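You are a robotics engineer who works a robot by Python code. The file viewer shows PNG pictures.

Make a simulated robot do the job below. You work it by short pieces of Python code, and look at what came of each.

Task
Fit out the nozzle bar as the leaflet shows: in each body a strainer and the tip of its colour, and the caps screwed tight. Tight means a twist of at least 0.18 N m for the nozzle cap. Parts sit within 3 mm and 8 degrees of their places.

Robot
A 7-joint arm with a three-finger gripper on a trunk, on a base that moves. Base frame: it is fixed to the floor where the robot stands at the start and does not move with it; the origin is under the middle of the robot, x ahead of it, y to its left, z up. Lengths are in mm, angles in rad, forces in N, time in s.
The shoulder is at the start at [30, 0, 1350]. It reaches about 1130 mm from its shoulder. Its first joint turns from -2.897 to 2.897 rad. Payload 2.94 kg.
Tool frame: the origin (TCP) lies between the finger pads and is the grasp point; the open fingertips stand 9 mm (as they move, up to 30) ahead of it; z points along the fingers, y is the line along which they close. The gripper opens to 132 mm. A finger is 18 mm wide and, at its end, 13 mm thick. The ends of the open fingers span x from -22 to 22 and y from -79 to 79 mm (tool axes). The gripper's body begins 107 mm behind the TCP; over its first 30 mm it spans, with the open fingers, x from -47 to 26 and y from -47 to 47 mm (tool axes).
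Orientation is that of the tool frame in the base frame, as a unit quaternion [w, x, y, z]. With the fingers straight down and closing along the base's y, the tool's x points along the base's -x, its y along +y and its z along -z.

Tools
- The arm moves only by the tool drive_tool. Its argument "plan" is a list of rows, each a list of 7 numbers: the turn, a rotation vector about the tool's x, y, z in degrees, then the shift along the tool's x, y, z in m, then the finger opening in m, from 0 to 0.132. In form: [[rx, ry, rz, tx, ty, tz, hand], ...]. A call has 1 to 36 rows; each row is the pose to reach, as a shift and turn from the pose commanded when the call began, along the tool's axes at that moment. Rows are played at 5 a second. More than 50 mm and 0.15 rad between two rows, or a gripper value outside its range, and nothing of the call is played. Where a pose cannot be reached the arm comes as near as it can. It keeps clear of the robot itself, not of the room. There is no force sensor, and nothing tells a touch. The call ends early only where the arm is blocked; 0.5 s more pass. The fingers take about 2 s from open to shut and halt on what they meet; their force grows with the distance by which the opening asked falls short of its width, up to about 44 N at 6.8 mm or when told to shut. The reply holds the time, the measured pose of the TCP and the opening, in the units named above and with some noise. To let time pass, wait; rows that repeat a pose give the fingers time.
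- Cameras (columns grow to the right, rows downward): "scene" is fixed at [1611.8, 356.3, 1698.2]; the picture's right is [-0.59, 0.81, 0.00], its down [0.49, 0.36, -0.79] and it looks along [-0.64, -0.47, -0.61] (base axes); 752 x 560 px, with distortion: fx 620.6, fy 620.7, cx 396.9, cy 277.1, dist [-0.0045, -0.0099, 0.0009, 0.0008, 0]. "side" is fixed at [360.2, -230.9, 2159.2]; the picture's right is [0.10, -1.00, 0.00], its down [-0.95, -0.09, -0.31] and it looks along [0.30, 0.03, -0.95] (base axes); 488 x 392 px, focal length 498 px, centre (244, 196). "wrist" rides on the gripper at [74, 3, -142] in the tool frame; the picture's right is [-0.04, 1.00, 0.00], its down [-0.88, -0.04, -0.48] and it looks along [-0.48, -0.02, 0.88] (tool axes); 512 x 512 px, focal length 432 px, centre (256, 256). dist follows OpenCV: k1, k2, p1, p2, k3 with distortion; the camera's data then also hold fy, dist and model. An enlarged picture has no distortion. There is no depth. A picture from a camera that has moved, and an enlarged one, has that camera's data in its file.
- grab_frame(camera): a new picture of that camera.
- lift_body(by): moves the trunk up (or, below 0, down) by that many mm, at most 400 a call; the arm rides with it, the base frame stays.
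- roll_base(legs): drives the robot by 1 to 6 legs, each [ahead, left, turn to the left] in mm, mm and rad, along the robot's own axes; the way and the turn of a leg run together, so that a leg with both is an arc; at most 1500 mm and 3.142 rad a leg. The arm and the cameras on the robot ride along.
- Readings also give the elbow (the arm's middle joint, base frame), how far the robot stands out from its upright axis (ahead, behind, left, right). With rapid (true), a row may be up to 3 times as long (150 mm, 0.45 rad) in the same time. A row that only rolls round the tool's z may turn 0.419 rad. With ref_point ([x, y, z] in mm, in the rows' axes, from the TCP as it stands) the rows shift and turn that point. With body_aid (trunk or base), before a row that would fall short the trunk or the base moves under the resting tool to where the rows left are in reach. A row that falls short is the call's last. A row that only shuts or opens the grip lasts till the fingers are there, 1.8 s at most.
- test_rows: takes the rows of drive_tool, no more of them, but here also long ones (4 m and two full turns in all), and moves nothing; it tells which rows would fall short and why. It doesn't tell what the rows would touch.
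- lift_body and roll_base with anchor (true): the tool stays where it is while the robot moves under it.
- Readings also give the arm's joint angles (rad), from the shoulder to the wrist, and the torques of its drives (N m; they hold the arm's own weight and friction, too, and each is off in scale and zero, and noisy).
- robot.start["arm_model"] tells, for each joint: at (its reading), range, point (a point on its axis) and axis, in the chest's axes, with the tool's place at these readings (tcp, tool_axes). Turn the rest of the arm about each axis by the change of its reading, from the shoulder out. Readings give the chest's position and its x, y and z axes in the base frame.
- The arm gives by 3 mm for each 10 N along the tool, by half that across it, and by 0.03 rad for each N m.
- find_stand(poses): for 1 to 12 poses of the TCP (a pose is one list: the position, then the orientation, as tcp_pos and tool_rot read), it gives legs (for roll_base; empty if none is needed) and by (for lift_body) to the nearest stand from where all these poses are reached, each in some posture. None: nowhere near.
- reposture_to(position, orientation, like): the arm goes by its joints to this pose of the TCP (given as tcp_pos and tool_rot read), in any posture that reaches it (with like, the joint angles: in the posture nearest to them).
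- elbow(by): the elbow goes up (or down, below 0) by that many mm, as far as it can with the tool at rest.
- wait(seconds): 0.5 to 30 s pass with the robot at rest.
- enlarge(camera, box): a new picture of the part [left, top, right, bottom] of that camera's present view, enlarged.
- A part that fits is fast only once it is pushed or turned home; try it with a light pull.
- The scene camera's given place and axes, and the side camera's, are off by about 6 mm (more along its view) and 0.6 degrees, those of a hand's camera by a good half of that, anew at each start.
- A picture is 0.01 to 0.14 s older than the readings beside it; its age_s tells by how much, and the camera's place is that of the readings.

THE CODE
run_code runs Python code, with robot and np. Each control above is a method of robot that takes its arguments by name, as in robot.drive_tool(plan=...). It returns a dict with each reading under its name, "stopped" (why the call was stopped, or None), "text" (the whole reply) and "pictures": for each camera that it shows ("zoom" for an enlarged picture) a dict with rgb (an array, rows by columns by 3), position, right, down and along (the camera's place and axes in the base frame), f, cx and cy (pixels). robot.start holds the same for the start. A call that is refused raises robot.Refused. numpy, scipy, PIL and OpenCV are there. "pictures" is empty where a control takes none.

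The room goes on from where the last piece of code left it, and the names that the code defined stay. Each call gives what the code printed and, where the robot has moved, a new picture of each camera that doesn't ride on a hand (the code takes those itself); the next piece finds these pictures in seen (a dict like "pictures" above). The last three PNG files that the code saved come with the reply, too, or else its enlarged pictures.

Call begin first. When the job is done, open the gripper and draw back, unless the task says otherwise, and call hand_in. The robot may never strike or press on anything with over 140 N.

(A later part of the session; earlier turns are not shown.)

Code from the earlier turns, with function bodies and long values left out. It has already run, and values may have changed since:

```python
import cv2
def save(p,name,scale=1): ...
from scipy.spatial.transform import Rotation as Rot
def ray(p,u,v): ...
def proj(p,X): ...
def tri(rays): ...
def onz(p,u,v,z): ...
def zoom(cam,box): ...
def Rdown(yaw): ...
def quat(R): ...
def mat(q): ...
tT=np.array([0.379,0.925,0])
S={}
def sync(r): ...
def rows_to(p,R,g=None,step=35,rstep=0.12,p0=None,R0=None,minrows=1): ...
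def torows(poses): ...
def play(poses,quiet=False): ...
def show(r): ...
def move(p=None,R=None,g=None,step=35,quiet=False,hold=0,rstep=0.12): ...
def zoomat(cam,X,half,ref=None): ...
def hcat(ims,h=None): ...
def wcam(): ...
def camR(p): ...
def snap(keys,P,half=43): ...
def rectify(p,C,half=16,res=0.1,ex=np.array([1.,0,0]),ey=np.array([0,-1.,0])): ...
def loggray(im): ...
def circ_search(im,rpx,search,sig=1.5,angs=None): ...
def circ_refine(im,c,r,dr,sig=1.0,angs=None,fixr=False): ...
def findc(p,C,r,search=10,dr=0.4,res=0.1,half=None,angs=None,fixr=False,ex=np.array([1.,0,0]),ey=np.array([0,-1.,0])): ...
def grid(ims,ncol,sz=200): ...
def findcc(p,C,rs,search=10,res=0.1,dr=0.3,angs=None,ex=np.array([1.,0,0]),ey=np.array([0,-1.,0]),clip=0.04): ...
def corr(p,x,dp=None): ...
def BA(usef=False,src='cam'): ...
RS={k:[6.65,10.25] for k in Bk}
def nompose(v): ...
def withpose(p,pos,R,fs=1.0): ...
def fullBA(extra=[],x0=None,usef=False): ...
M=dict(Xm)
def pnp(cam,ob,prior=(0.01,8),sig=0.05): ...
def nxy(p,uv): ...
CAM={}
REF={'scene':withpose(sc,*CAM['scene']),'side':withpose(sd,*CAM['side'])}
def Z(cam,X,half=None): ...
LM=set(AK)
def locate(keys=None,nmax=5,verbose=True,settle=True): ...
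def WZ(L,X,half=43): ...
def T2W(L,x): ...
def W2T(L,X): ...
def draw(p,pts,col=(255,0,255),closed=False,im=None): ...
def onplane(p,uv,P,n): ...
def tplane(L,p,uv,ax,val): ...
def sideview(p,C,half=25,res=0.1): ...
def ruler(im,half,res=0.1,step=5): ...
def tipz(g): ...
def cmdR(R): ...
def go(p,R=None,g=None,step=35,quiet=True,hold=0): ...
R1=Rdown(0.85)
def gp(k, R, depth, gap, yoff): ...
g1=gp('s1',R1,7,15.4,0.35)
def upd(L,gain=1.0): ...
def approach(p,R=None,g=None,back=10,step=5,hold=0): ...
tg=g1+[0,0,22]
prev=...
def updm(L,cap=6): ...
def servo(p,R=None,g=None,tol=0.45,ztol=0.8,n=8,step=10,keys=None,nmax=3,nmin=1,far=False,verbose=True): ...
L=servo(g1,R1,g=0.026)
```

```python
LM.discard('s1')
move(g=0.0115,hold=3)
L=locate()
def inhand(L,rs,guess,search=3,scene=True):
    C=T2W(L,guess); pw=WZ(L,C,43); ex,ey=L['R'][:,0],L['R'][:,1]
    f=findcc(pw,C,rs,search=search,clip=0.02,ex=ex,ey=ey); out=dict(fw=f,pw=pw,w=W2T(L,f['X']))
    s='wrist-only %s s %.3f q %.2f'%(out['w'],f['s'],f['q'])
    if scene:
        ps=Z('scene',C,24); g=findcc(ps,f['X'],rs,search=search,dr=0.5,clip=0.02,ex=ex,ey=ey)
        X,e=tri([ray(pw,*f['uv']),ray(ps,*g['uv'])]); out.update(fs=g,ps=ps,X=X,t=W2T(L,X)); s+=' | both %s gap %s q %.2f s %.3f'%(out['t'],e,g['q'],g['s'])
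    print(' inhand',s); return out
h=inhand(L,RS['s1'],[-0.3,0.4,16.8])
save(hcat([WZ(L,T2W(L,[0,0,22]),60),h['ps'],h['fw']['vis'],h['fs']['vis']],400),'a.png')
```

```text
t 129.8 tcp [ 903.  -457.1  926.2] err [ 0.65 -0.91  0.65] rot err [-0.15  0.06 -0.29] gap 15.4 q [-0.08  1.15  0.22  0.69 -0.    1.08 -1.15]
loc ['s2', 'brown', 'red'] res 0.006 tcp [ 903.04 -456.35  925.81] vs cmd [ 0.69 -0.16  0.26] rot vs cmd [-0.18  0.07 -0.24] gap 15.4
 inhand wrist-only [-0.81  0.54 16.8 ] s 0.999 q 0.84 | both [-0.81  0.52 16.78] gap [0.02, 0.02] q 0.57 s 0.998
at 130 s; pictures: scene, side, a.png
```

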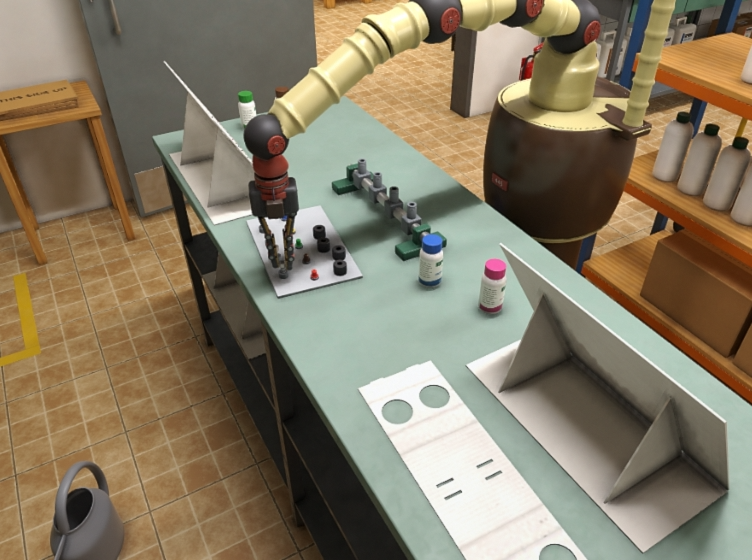

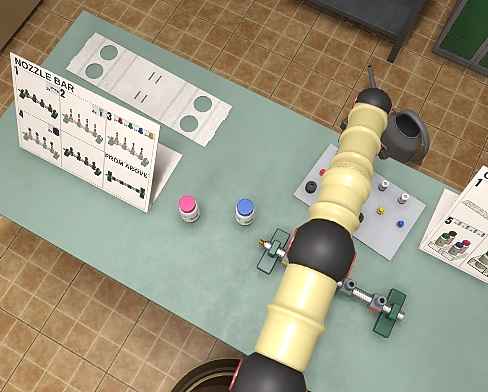

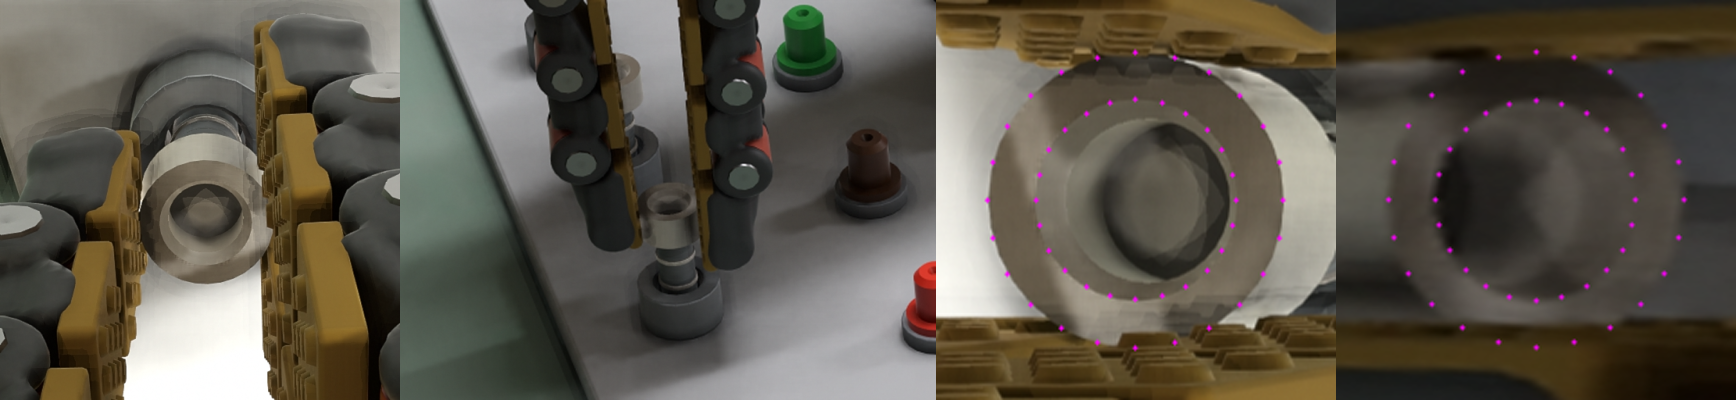

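```python
go(g1+[0,0,18],step=3)
go(g1+[0,0,50],step=10)
L=locate()
h=inhand(L,RS['s1'],[-0.8,0.5,16.8])
sv=ruler(sideview(Z('scene',h['X']-[0,0,20],24),h['X']-[0,0,20],30,0.1),30,0.1)
save(hcat([WZ(L,T2W(L,[0,0,30]),50),sv],600),'a.png')
```

```text
loc ['s2', 'brown', 'red', 'c1'] res 0.007 tcp [ 904.1  -455.49  977.01] vs cmd [1.72 0.66 1.36] rot vs cmd [-0.16  0.14 -0.23] gap 15.4
 inhand wrist-only [-0.8   0.53 16.8 ] s 0.999 q 0.82 | both [-0.74  0.52 16.66] gap [0.01, 0.01] q 0.50 s 0.979
at 134 s; pictures: scene, side, a.png
```

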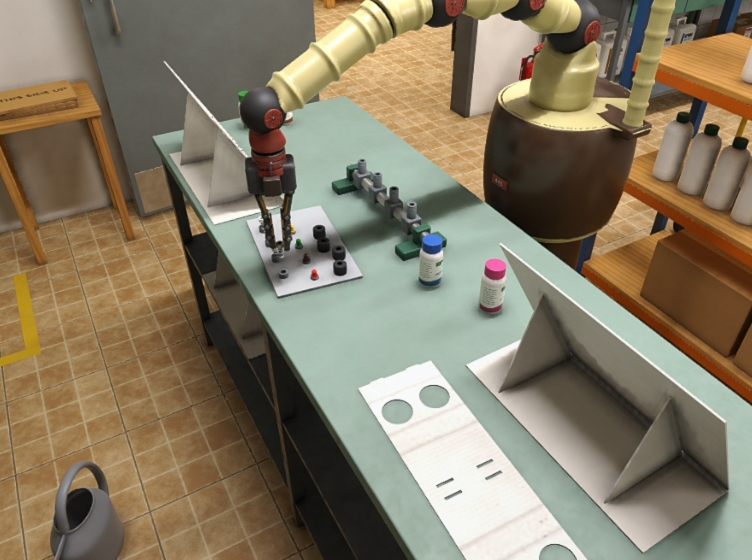

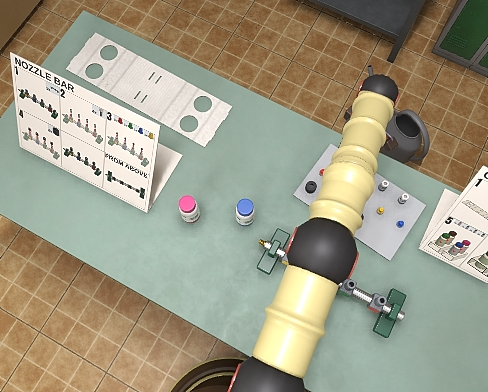

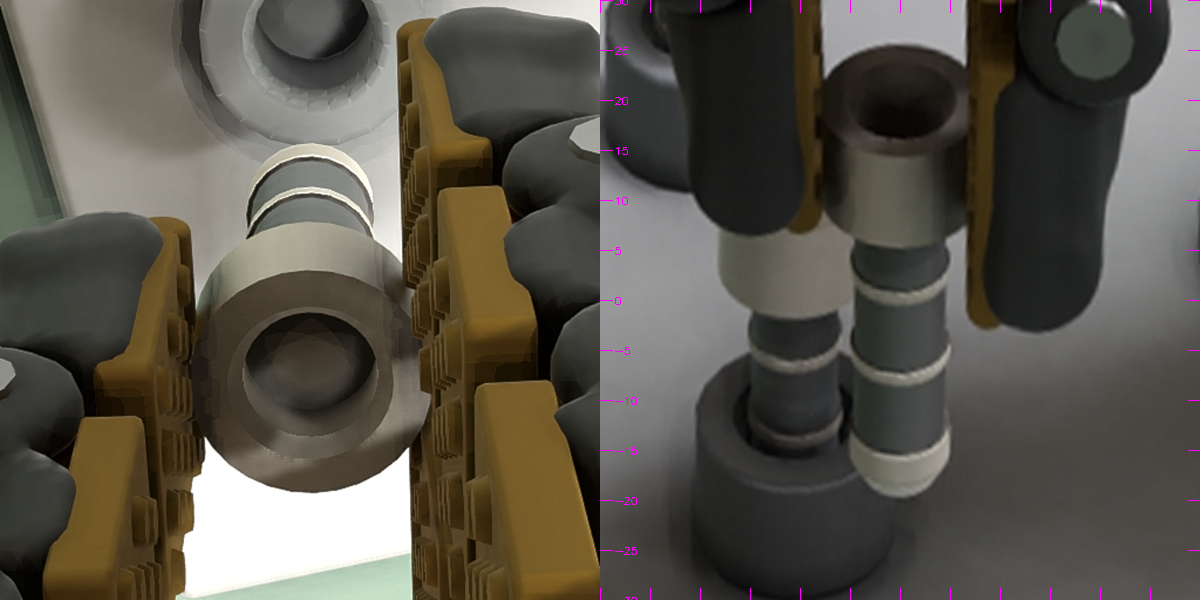

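```python
def yawto(X): d=CAM['scene'][0]-X; return float(np.arctan2(d[1],d[0]))
def circ3(C,r,ex=np.array([1.,0,0]),ey=np.array([0,1.,0]),a0=0,a1=2*np.pi): return [np.asarray(C)+r*(np.cos(a)*ex+np.sin(a)*ey) for a in np.linspace(a0,a1,49)]
def overlay(p,circs,scale=1):
    im=p['rgb'].copy(); q=dict(p)
    if scale!=1:
        im=cv2.resize(im,None,fx=scale,fy=scale,interpolation=cv2.INTER_CUBIC);q.update(f=p['f']*scale,cx=p['cx']*scale,cy=p['cy']*scale)
    for pts,col in circs:
        for u,v in proj(q,np.array(pts))-0.5: cv2.circle(im,(int(round(u)),int(round(v))),1,col,-1)
    return im
hs=np.array([-0.8,0.53,16.8])
k='By';Rb=Rdown(yawto(M[k]))
def above(k,R,hloc,dz): return M[k]+[0,0,dz]-R@hloc   # top of the part dz above the body's top
go([880,-450,1060],step=30)
go(above(k,Rb,hs,37+30),Rb,step=30)
L=servo(above(k,Rb,hs,37+14),Rb,far=True,n=2,nmin=2,nmax=4)
LMk=[q for q in sorted(LM,key=lambda q:np.linalg.norm(M[q]-M[k])) if q!=k]
L=servo(above(k,Rb,hs,37+3),Rb,keys=LMk,nmin=3,nmax=4,tol=0.5)
h=inhand(L,RS['s1'],hs)
def strainer_check(L,hs,k):
    ex,ey=L['R'][:,0],L['R'][:,1]
    cs=[(circ3(T2W(L,hs+[0,0,34.7]),4.9,ex,ey),(255,0,255)),(circ3(M[k],6.65),(0,255,255))]
    a=overlay(WZ(L,T2W(L,hs+[0,0,25]),43),cs);b=overlay(Z('scene',M[k]+[0,0,15],20),cs)
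    print(' end vs bore',T2W(L,hs+[0,0,37])-M[k])
    return hcat([a,b[:,130:-130]],600)
save(strainer_check(L,hs,k),'a.png')
```

```text
servo 2 ['By', 'Bb', 'c2', 'c1'] err [ 0.22  0.73 -0.41] rot [-0.08 -0.22 -0.28] off [3.35 0.27 1.12] gap 15.4
 servo 7 ['Bb', 'c2', 'c1', 'red'] err [ 0.18  0.14 -0.8 ] rot [-0.1  -0.22 -0.27] off [2.48 0.36 1.08] gap 15.4
 inhand wrist-only [-0.78  0.52 16.8 ] s 0.999 q 0.77 | both [-0.71  0.46 16.65] gap [0.06, 0.06] q 0.45 s 0.983
 end vs bore [0.39 0.04 2.2 ]
at 151 s; pictures: scene, side, a.png
```

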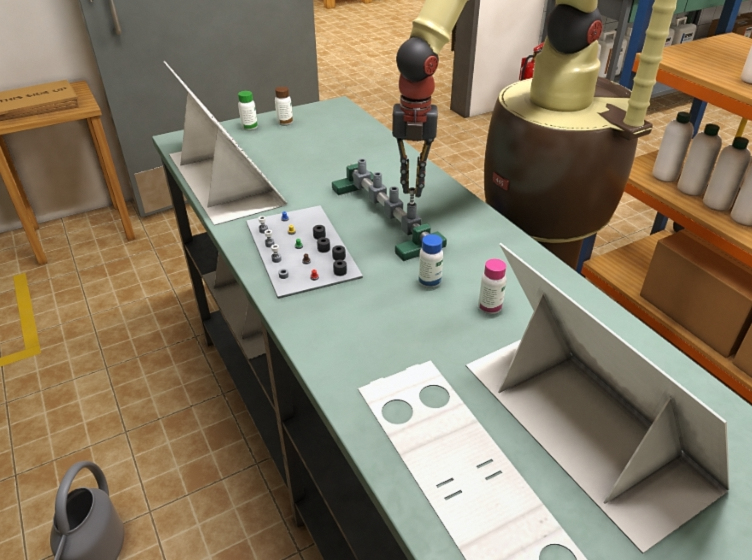

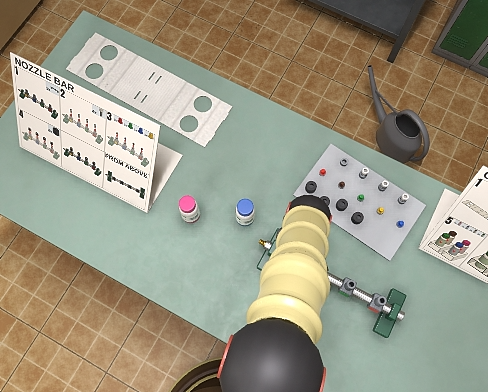

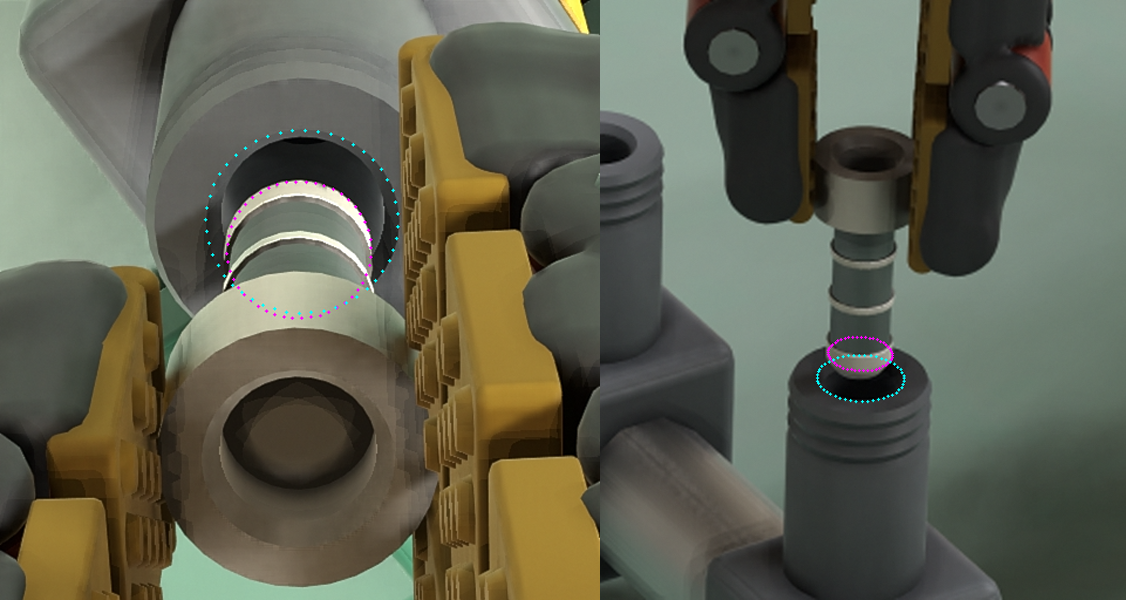

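```python
def lower(p,step,keys,label=''):
    go(p,step=step); L=locate(keys,nmax=3,verbose=False)
    print(' lower',label,L['used'],'err',L['p']-p,'rot',np.degrees(Rot.from_matrix(L['R']@S['Rd'].T).as_rotvec()),'gap',L['r']['finger_gap'],'tq',L['r']['joint torques']); return L
L=lower(above(k,Rb,hs,37-8),2,LMk); h=inhand(L,RS['s1'],hs); a=strainer_check(L,hs,k)
if np.linalg.norm(h['w']-hs)<0.6 and abs(L['p'][2]-S['pd'][2])<1.6:
    L=lower(above(k,Rb,hs,9+1.5),3,LMk); h=inhand(L,RS['s1'],hs); print(h['X']-M[k]); a=np.vstack([a,strainer_check(L,hs,k)])
save(a,'a.png',0.8)
```

```text
lower  ['Bb', 'c2', 'c1'] err [ 0.01  0.15 -0.5 ] rot [-0.12 -0.21 -0.27] gap 15.4 tq [2.3, -16.13, -15.66, -8.93, 0.11, 0.02, -0.1]
 inhand wrist-only [-0.78  0.52 16.8 ] s 0.998 q 0.78 | both [-0.75  0.46 16.74] gap [0.07, 0.07] q 0.45 s 0.973
 end vs bore [ 0.2   0.04 -8.5 ]
 lower  ['Bb', 'c2', 'c1'] err [-0.29  0.14  0.43] rot [-0.08 -0.18 -0.29] gap 15.4 tq [1.73, -16.44, -16.32, -8.45, 0.1, 0.03, -0.15]
 inhand wrist-only [-0.78  0.52 16.8 ] s 1.000 q 0.78 | both [-0.78  0.5  16.8 ] gap [0.03, 0.03] q 0.50 s 0.974
[-0.23  0.08 10.94]
 end vs bore [ -0.11   0.07 -26.07]
at 156 s; pictures: scene, side, a.png
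```

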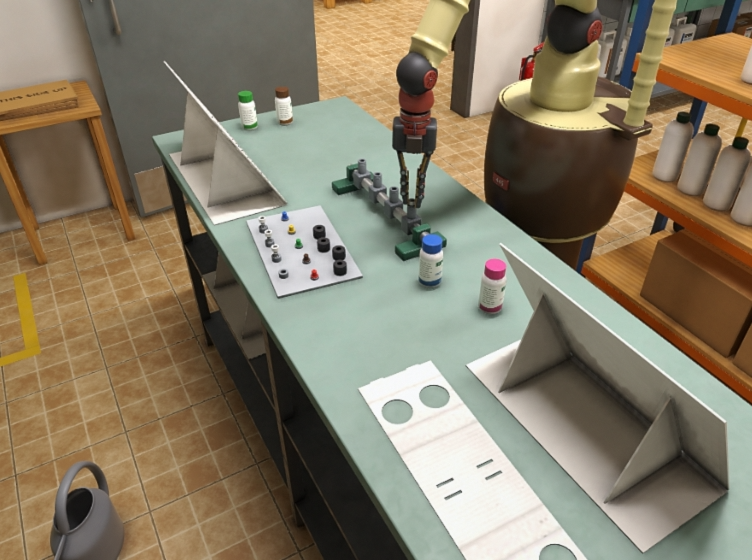

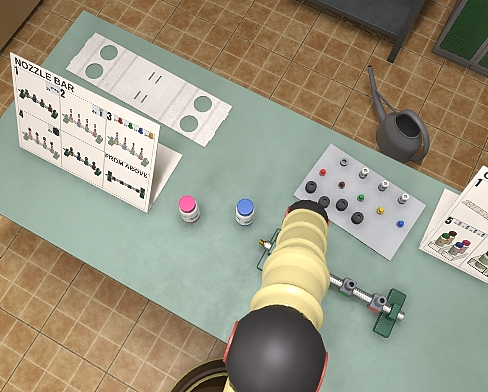

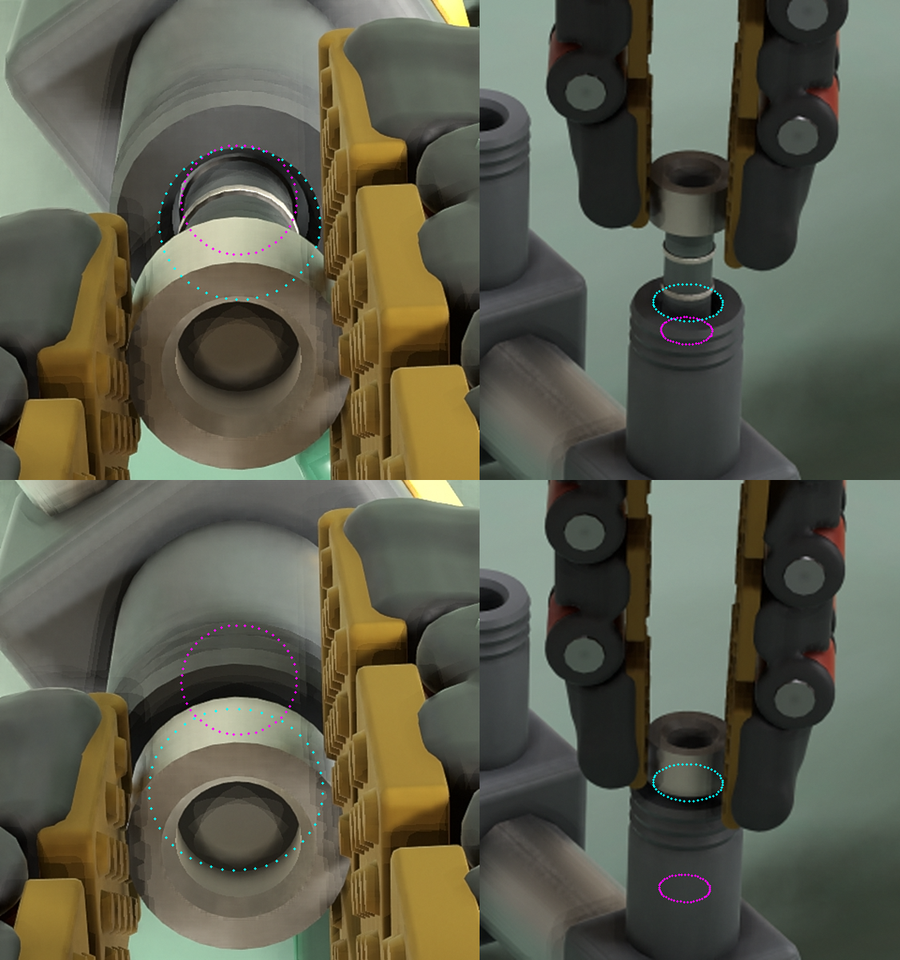

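```python
L=lower(above(k,Rb,hs,9.2),2,LMk); h=inhand(L,RS['s1'],hs); print(h['X']-M[k])
move(g=0.027,hold=2,quiet=True)
go(S['pd']+[0,0,30],step=10)
def measure(L,C,rs,search=3):
    pw=WZ(L,C);f=findcc(pw,C,rs,search=search,clip=0.02)
    ps=Z('scene',C,24);g=findcc(ps,f['X'],rs,search=search,dr=0.5,clip=0.02)
    X,e=tri([ray(pw,*f['uv']),ray(ps,*g['uv'])])
    print(' measure',X,'gap',e,'q %.2f %.2f s %.3f'%(f['q'],g['q'],f['s']));return X,pw,ps
L=locate(LMk)
X,pw,ps=measure(L,M[k]+[0,0,9],RS['s1']);print(X-M[k])
save(hcat([pw,ps]),'a.png')
```

```text
lower  ['Bb', 'c2', 'c1'] err [ 0.36 -0.07  0.19] rot [-0.15 -0.33 -0.23] gap 15.4 tq [2.08, -16.68, -15.79, -8.45, 0.02, -0.06, -0.07]
 inhand wrist-only [-0.78  0.52 16.8 ] s 1.000 q 0.78 | both [-0.52  0.52 16.22] gap [0.01, 0.01] q 0.47 s 0.975
[ 0.23 -0.27  9.97]
loc ['Bb', 'c2', 'c1'] res 0.011 tcp [ 615.68 -322.97 1019.9 ] vs cmd [2.33 1.6  0.99] rot vs cmd [-0.15 -0.14 -0.27] gap 27.2
 measure [ 615.84 -323.13  973.11] gap [0.04, 0.04] q 0.94 0.56 s 1.000
[-0.34  0.19  9.12]
at 159 s; pictures: scene, side, a.png
```

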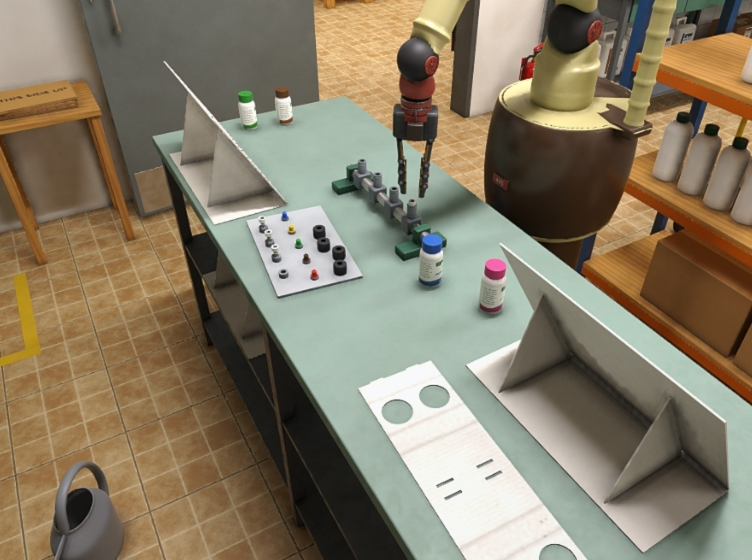

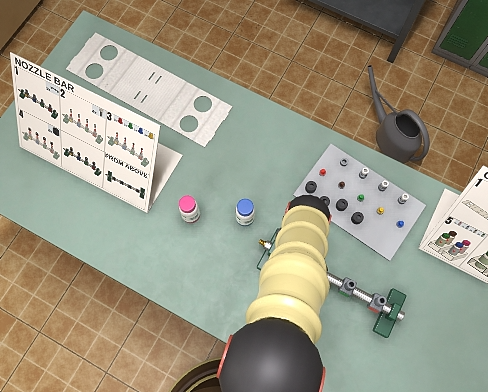

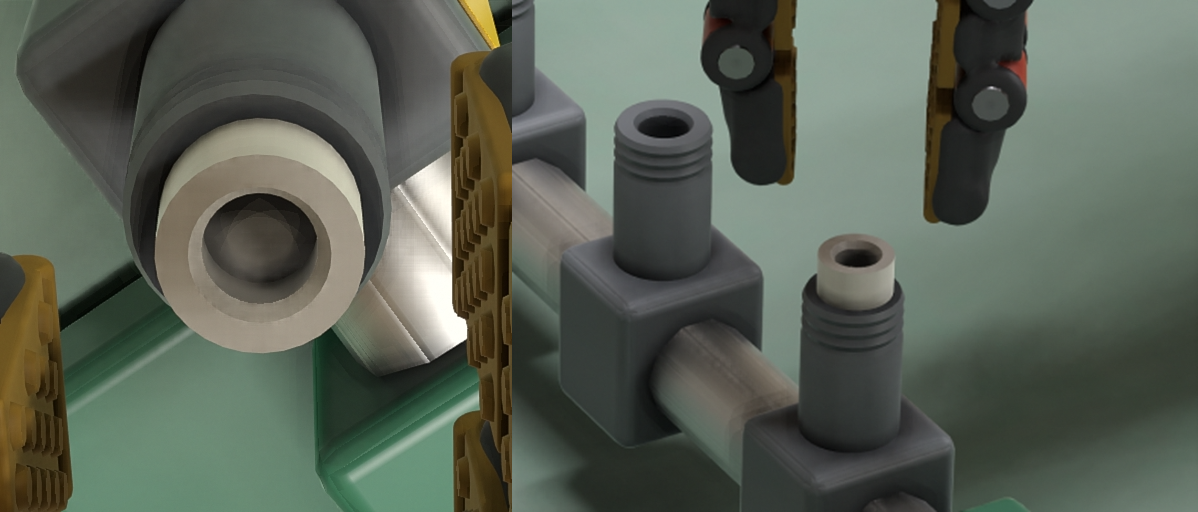

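```python
LM.discard('By'); M['Sy']=X; RS['Sy']=RS['s1']; LM.add('Sy')
def near(X,excl=()): return [q for q in sorted(LM,key=lambda q:np.linalg.norm(M[q]-X)) if q not in excl]
def travel(p,R,zsafe=1060,g=None):
    p=np.asarray(p,float); cur=S['p']+S['off']
    if cur[2]<zsafe-2: go([cur[0],cur[1],zsafe],step=25,g=g)
    go([p[0],p[1],max(zsafe,p[2])],R,step=35,g=g)
def pick(k,yaw,depth,gap,yoff,gopen,gclose,lift=50,slow=18,via=None):
    R=Rdown(yaw); g1=M[k]-R@np.array([-0.6,yoff,0])+[0,0,tipz(gap)-depth]
    if via is None: travel(g1,R,g=gopen)
    else: travel(via,R,g=gopen); go([g1[0],g1[1],1060],step=20)
    L=servo(g1+[0,0,depth+15],R,far=True,n=2,nmin=2,step=25)
    assert k in L['used']
    L=servo(g1,R,tol=0.6,keys=[k]+near(M[k],[k]))
    assert k in L['used']
    LM.discard(k); guess=W2T(L,M[k])
    move(g=gclose,hold=3,quiet=True)
    go(g1+[0,0,slow],step=3); go(g1+[0,0,lift],step=10)
    L=locate(nmax=4)
    h=inhand(L,RS[k],guess,scene=abs(yaw-yawto(M[k]))<0.2)
    return L,h
def hover_strainer(k,hs):
    Rb=Rdown(yawto(M[k])); keys=near(M[k],[k])
    travel(above(k,Rb,hs,37+30),Rb)
    L=servo(above(k,Rb,hs,37+16),Rb,far=True,n=2,nmin=2,nmax=4,step=20)
    L=servo(above(k,Rb,hs,37+3),Rb,keys=keys,nmin=2,nmax=4,tol=0.7,ztol=1.2)
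    h=inhand(L,RS['s1'],hs)
    return L,h,Rb,strainer_check(L,hs,k)
L,h=pick('s2',0.85,7.3,15.4,0.45,0.027,0.0115)
hs=h['w'];k='Bb'
assert 14.5<L['r']['finger_gap']<16.2 and h['fw']['q']>0.6
L,h,Rb,im=hover_strainer(k,hs);save(im,'a.png')
```

```text
servo 2 ['s2', 's3', 'green'] err [-0.6  -0.07  0.48] rot [ 0.03 -0.16 -0.02] off [1.8  0.08 1.28] gap 27.2
 servo 7 ['s2', 's3', 'brown'] err [-0.06  0.11  0.26] rot [ 0.01 -0.11 -0.02] off [0.63 0.12 1.5 ] gap 27.2
loc ['s3', 'green', 'brown', 'c3'] res 0.013 tcp [ 872.86 -510.24  975.71] vs cmd [ 1.62 -0.56  1.11] rot vs cmd [-0.05  0.1  -0.02] gap 15.0
 inhand wrist-only [-1.03  0.54 17.42] s 0.996 q 0.74 | both [-0.99  0.55 17.32] gap [0.01, 0.01] q 0.49 s 0.985
 servo 2 ['Bb', 'Bg', 'c4', 'c2'] err [ 0.34 -0.14 -0.03] rot [ 0.02 -0.04 -0.02] off [-0.54  0.12  0.66] gap 15.0
 servo 2 ['Bg', 'c2', 'c3', 'brown'] err [0.05 0.44 0.52] rot [ 0.03 -0.07 -0.01] off [-0.73  0.45  0.84] gap 15.0
 inhand wrist-only [-1.03  0.54 17.42] s 0.998 q 0.76 | both [-0.88  0.5  17.08] gap [0.05, 0.05] q 0.50 s 0.978
 end vs bore [0.12 0.47 3.52]
at 191 s; pictures: scene, side, a.png
```

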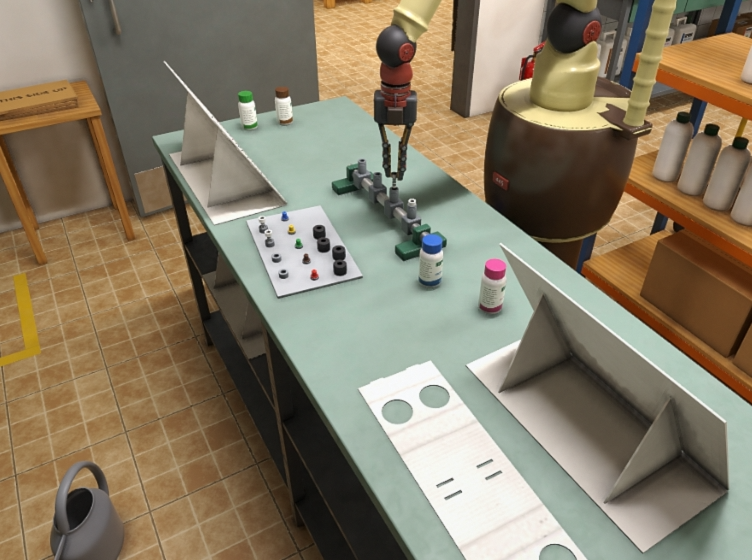

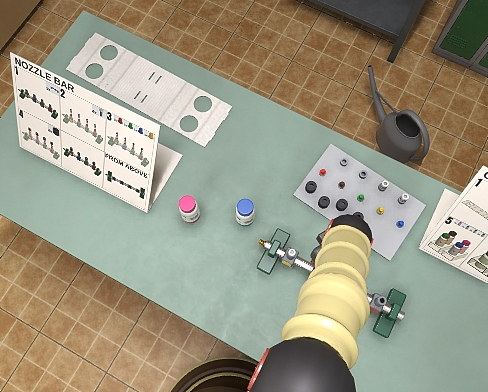

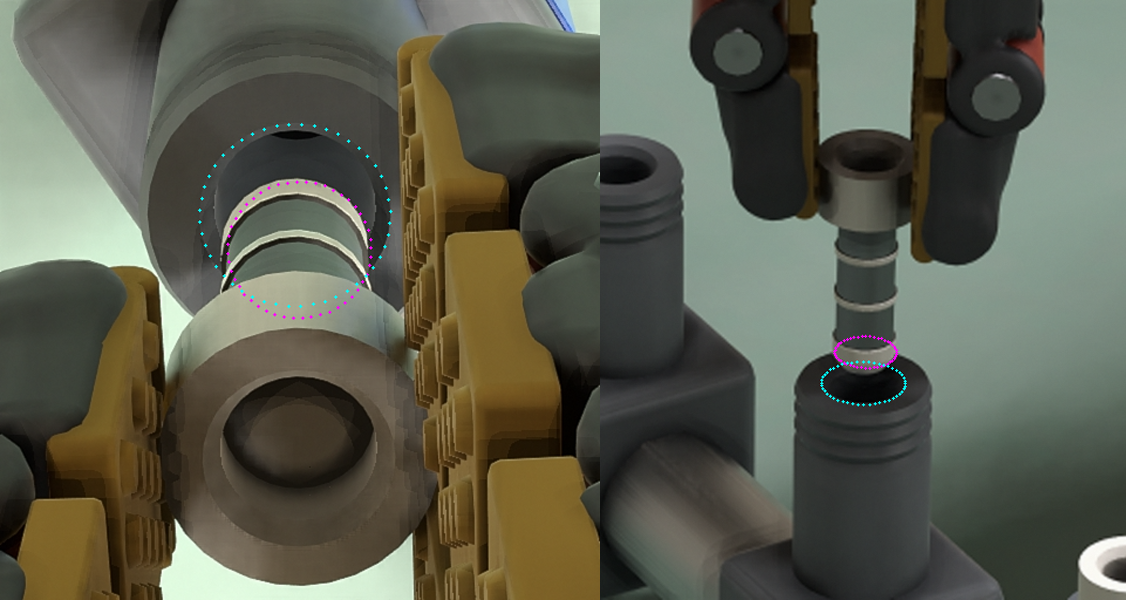

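```python
def insert_strainer(k,hs,Rb):
    keys=near(M[k],[k])
    L=lower(above(k,Rb,hs,37-8),2,keys); h=inhand(L,RS['s1'],hs,scene=False)
    assert np.linalg.norm(h['w']-hs)<0.6 and abs(L['p'][2]-S['pd'][2])<1.7
    L=lower(above(k,Rb,hs,9+4),3,keys); h=inhand(L,RS['s1'],hs,scene=False)
    assert np.linalg.norm(h['w']-hs)<0.6 and abs(L['p'][2]-S['pd'][2])<1.7
    L=lower(above(k,Rb,hs,9.4),2,keys)
    move(g=0.027,hold=2,quiet=True)
    go(S['pd']+[0,0,30],step=10)
    L=locate(keys)
    X,pw,ps=measure(L,M[k]+[0,0,9],RS['s1']);print(' seat',X-M[k])
    n='S'+k[1]; LM.discard(k); M[n]=X; RS[n]=RS['s1']; LM.add(n)
    assert abs(X[2]-M[k][2]-9)<0.7
    return hcat([pw,ps],400)
save(insert_strainer(k,hs,Rb),'a.png')
L,h=pick('s3',0.85,7.3,15.4,0.45,0.027,0.0115)
hs=h['w'];k='Bg'
assert 14.5<L['r']['finger_gap']<16.2 and h['fw']['q']>0.6
save(hcat([Z('side',[820,-640,1050],70),Z('scene',[820,-640,1030],110)]),'b.png')
L,h,Rb,im=hover_strainer(k,hs);save(im,'c.png')
```

```text
lower  ['Bg', 'c2', 'c3'] err [ 1.51  0.49 -0.3 ] rot [ 0.05  0.14 -0.02] gap 15.0 tq [1.43, -16.53, -16.91, -9.98, 0.18, -0.63, -0.1]
 inhand wrist-only [-1.13  0.53 17.42] s 0.990 q 0.76
 lower  ['Bg', 'c2', 'c3'] err [1.51 0.76 1.3 ] rot [-0.03  0.3  -0.06] gap 15.0 tq [-0.08, -17.15, -16.96, -10.46, 0.74, -1.27, -0.13]
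 inhand wrist-only [-1.22  0.57 17.42] s 0.983 q 0.61
 lower  ['Bg', 'c2', 'c3'] err [1.34 0.32 2.02] rot [ 0.01  0.12 -0.01] gap 15.0 tq [0.7, -16.96, -16.4, -10.11, 0.33, -1.07, -0.19]
loc ['Bg', 'c3', 'brown'] res 0.006 tcp [ 585.34 -398.28 1021.94] vs cmd [-0.13  0.3   2.03] rot vs cmd [ 0.25 -0.19 -0.01] gap 27.3
 measure [ 585.82 -397.46  973.05] gap [0.04, 0.04] q 0.94 0.63 s 0.999
 seat [ 0.57 -0.37  9.12]
 servo 2 ['s3', 's4', 'yellow'] err [-0.75 -0.15  0.09] rot [ 0.09 -0.21 -0.43] off [ 2.83 -1.12  0.67] gap 27.3
 servo 8 ['s3', 's4', 'green'] err [-0.98  0.33 -0.06] rot [ 0.08 -0.15 -0.44] off [ 0.96 -0.1   1.44] gap 27.3
loc ['s4', 'yellow', 'green', 'brown'] res 0.006 tcp [ 839.93 -563.59  974.55] vs cmd [ 0.47 -0.69 -0.1 ] rot vs cmd [ 0.05  0.03 -0.2 ] gap 15.2
 inhand wrist-only [-1.05  0.56 17.1 ] s 0.997 q 0.68 | both [-0.93  0.52 16.82] gap [0.05, 0.05] q 0.51 s 0.980
 servo 2 ['Bg', 'Br', 'c4', 'c3'] err [ 0.43  0.08 -0.2 ] rot [-0.04 -0.05 -0.24] off [ 0.26 -0.06  1.84] gap 15.2
 servo 2 ['Br', 'c4', 'green', 'c1'] err [-0.13  0.25 -0.63] rot [-0.04 -0.05 -0.23] off [ 0.48 -0.01  1.61] gap 15.2
 inhand wrist-only [-1.02  0.56 17.1 ] s 0.999 q 0.72 | both [-0.89  0.46 16.8 ] gap [0.11, 0.11] q 0.41 s 0.981
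 end vs bore [-0.08  0.21  2.37]
at 234 s; pictures: scene, side, a.png, b.png, c.png
```

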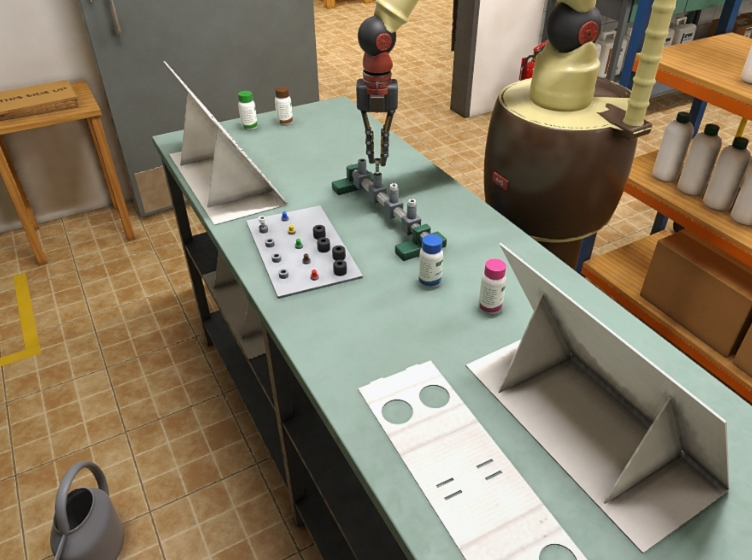

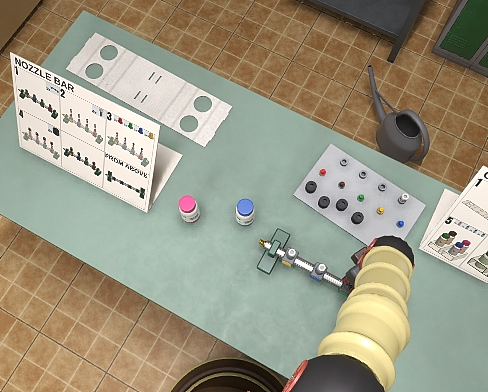

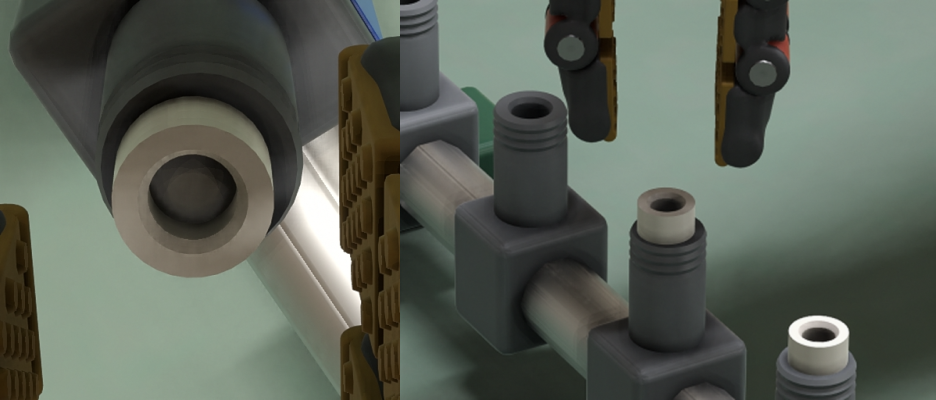

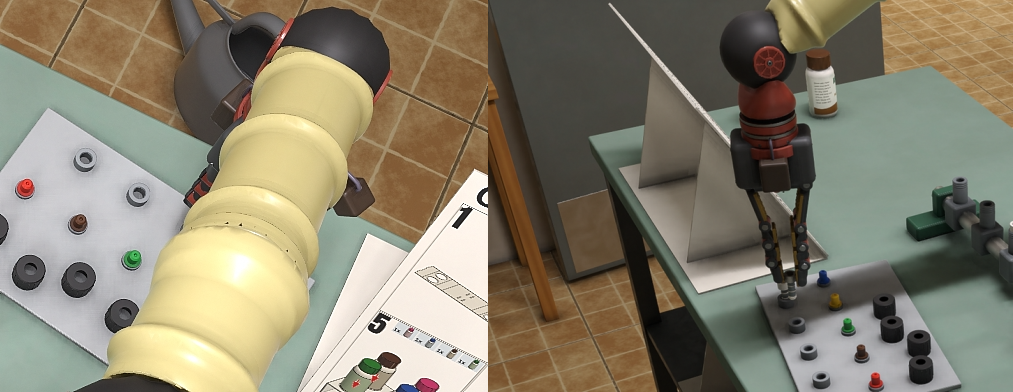

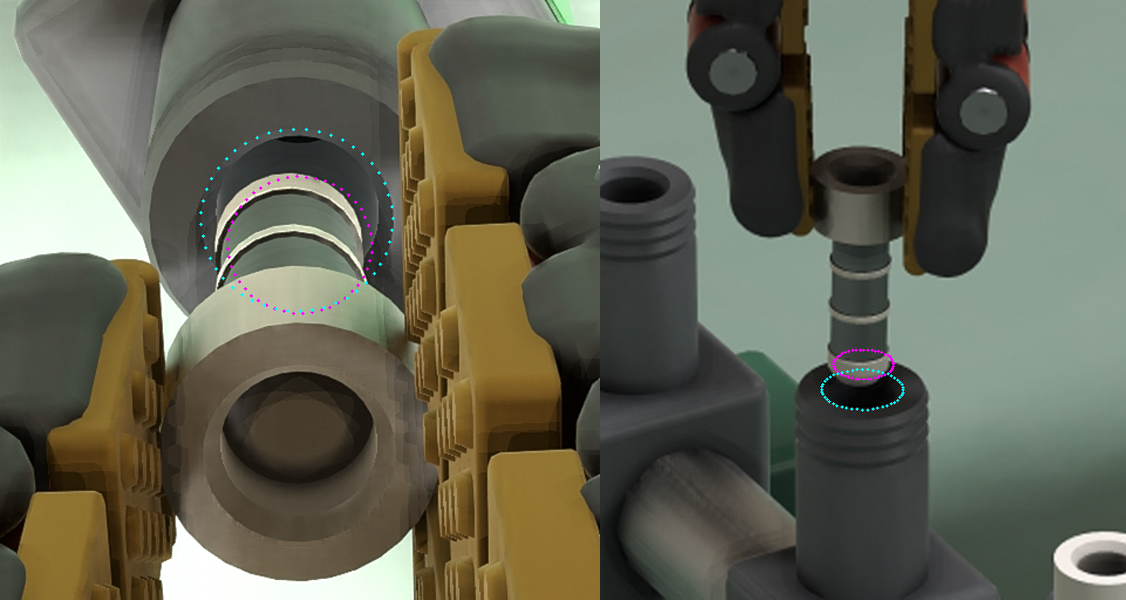

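```python
def insert_strainer(k,hs,Rb,dend=(0,0,0)):
    keys=near(M[k],[k]); dend=np.array(dend,float)
    for dz,fr,st in ((37-6,1,2),(37-14,0.8,2),(13,0.5,3),(9.4,0.4,2)):
        p=above(k,Rb,hs+fr*dend,dz)
        L=lower(p,st,keys); h=inhand(L,RS['s1'],hs,scene=False); e=L['p']-p
        assert np.linalg.norm(h['w']-hs)<0.7 and abs(e[2])<2.2
        S['off']=S['off']+0.5*e*[1,1,0.6]
    move(g=0.027,hold=2,quiet=True)
    go(S['pd']+[0,0,30],step=10)
    L=locate(keys)
    X,pw,ps=measure(L,M[k]+[0,0,9],RS['s1']);print(' seat',X-M[k])
    n='S'+k[1]; LM.discard(k); M[n]=X; RS[n]=RS['s1']; LM.add(n)
    assert abs(X[2]-M[k][2]-9)<0.7
    return hcat([pw,ps],400)
save(insert_strainer(k,hs,Rb,(0.15,-0.7,0)),'a.png')
# come near the last strainer, still 35 mm further from the leaflet
R4=Rdown(-0.25)
travel(M['s4']+35*tT,R4,g=0.027)
go(M['s4']+35*tT+[0,0,70],step=20)
L=locate()
save(hcat([Z('side',[820,-640,1050],70),L['w']]),'b.png')
```

```text
lower  ['Br', 'c4', 'green'] err [-0.02  0.28 -0.5 ] rot [-0.11 -0.02 -0.22] gap 15.2 tq [1.76, -16.6, -15.67, -9.32, 0.0, 0.01, -0.03]
 inhand wrist-only [-1.02  0.56 17.1 ] s 0.998 q 0.71
 lower  ['Br', 'c4', 'green'] err [-0.46  0.16 -0.36] rot [-0.03 -0.05 -0.23] gap 15.2 tq [1.5, -15.85, -15.85, -8.78, 0.02, 0.01, -0.11]
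 inhand wrist-only [-1.02  0.56 17.1 ] s 0.998 q 0.73
 lower  ['Br', 'c4', 'green'] err [ 0.34  0.73 -1.4 ] rot [-0.12 -0.04 -0.24] gap 15.2 tq [0.56, -16.61, -16.1, -8.29, 0.43, 0.15, -0.18]
 inhand wrist-only [-1.02  0.56 17.1 ] s 0.999 q 0.77
 lower  ['Br', 'c4', 'green'] err [-0.04  0.7  -0.3 ] rot [-0.   -0.05 -0.24] gap 15.2 tq [1.38, -16.16, -15.07, -8.15, 0.2, 0.02, -0.14]
 inhand wrist-only [-1.03  0.57 17.1 ] s 0.999 q 0.74
loc ['Br', 'c4', 'c2', 'green', 'c1'] res 0.027 tcp [ 553.49 -472.06 1018.97] vs cmd [ 0.18  0.57 -0.65] rot vs cmd [-0.04 -0.02 -0.23] gap 27.4
 measure [ 554.1  -470.29  973.05] gap [0.02, 0.02] q 0.86 0.56 s 0.999
 seat [-0.2   0.58  9.09]
loc ['s4', 'yellow', 'green', 'blue'] res 0.008 tcp [ 823.79 -584.83  978.37] vs cmd [ 1.88 -0.59  0.34] rot vs cmd [ 0.21 -0.21 -0.15] gap 27.4
at 249 s; pictures: scene, side, a.png, b.png
```

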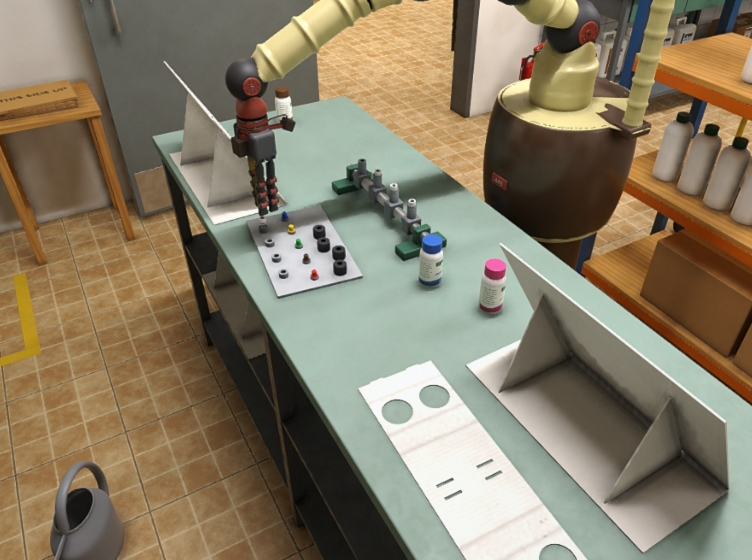

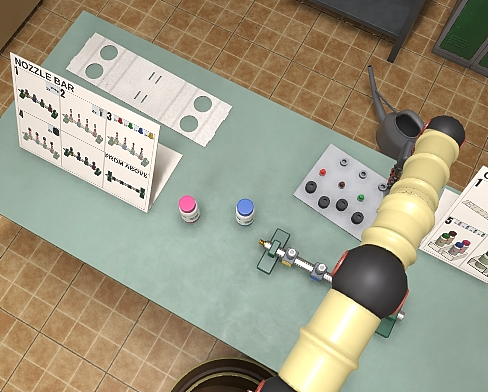

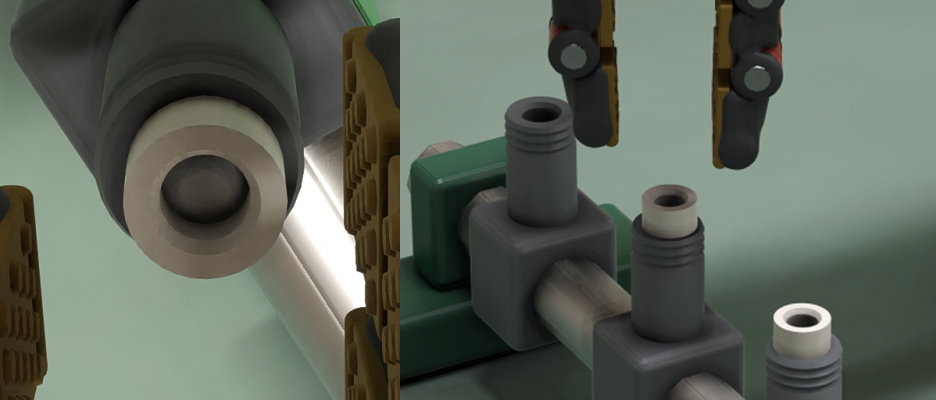

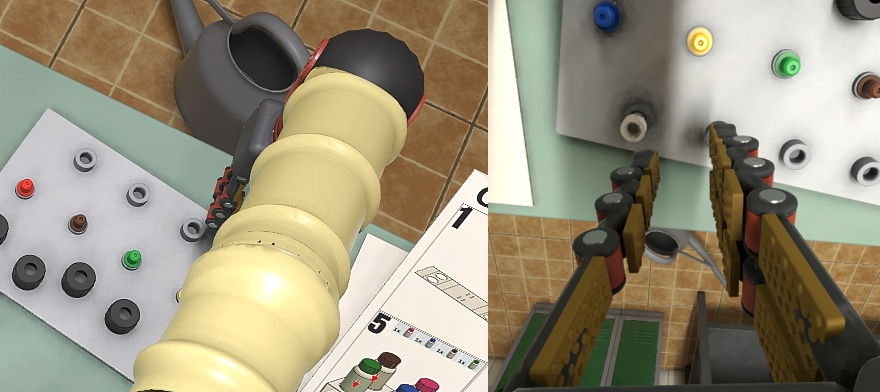

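```python
pz=Z('side',[820,-640,1050],70); print(tri([ray(pz,473,170),ray(REF['scene'],218,122)]))
pq=Z('scene',[800,-690,1050],70)
A=np.array([746.3,-666.4,869]);B=np.array([821,-701,1135.])
im=draw(pq,[A,B]);im2=draw(pz,[A,B]);im3=draw(L['w'],[A,A+(B-A)*0.6])
save(hcat([im,im2,im3],480),'a.png')
```

```text
(array([ 817.11, -715.29, 1125.9 ]), [6.13, 6.13])
at 249 s; pictures: a.png
```

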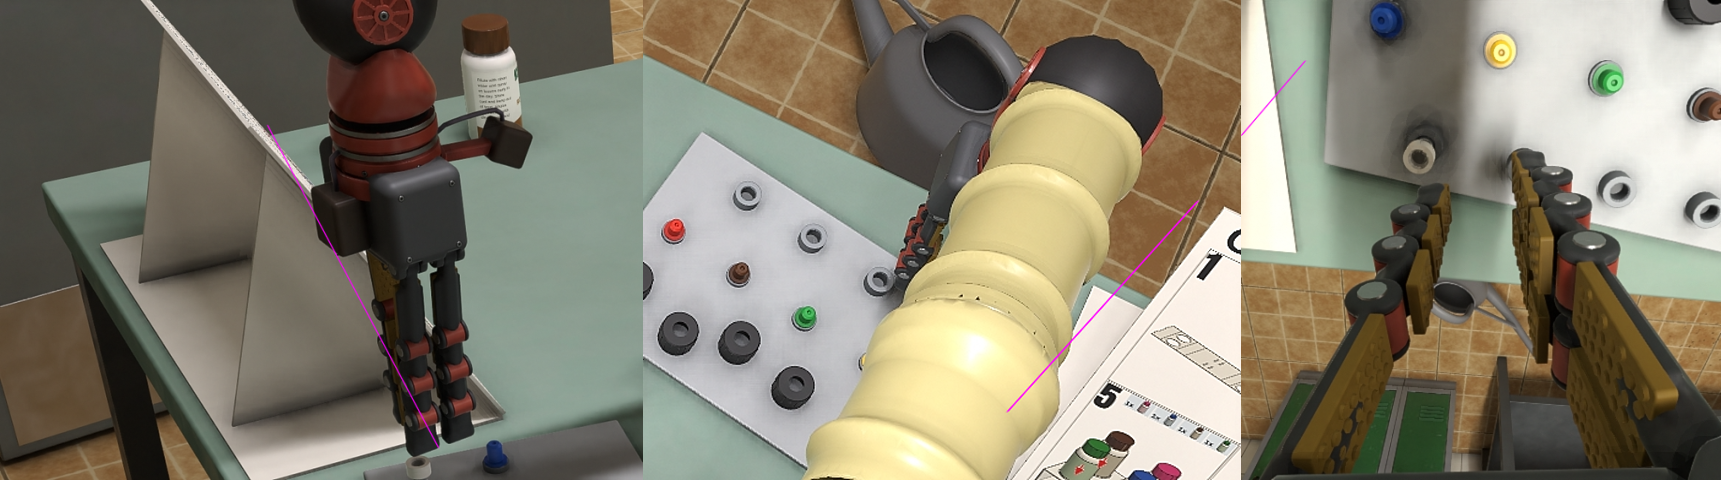

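```python
print(onz(pz,473,170,1135),onz(pz,473,170,1135)@tT,np.array([686.3,-663.1,0])@tT,M['blue']@tT)
L,h=pick('s4',-0.25,7.3,15.4,0.45,0.027,0.0115)
hs=h['w'];k='Br'
assert 14.5<L['r']['finger_gap']<16.2 and h['fw']['q']>0.6
go([770,-540,1060],step=25)
L,h,Rb,im=hover_strainer(k,hs);save(im,'c.png')
```

```text
[ 817.67 -716.7  1135.  ] -353.0555615410222 -353.2598000000001 -285.0050105735654
 servo 2 ['s4', 'blue', 'yellow'] err [0.53 0.58 0.05] rot [ 0.27 -0.18 -0.15] off [ 1.18 -1.16  2.1 ] gap 27.4
 servo 8 ['s4', 'blue', 'yellow'] err [ 0.15 -0.13  0.48] rot [ 0.21 -0.29 -0.15] off [1.26 0.38 0.97] gap 27.4
loc ['blue', 'yellow', 'green'] res 0.006 tcp [ 808.05 -616.4   976.31] vs cmd [ 0.96 -0.04  1.24] rot vs cmd [ 0.21 -0.13 -0.15] gap 14.8
 inhand wrist-only [-1.13  0.39 17.64] s 0.996 q 0.69
 servo 2 ['Br', 'blue', 'yellow', 'c2'] err [-0.67  0.54  0.39] rot [-0.03 -0.09 -0.22] off [1.87 0.63 0.84] gap 14.8
 servo 5 ['blue', 'yellow', 'c3', 'c2'] err [-0.31 -0.06 -0.52] rot [-0.07 -0.04 -0.28] off [0.72 1.06 0.14] gap 14.8
 inhand wrist-only [-1.07  0.4  17.64] s 0.997 q 0.79 | both [-1.02  0.24 17.53] gap [0.17, 0.17] q 0.46 s 0.979
 end vs bore [-0.27 -0.13  2.48]
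at 286 s; pictures: scene, side, c.png
```

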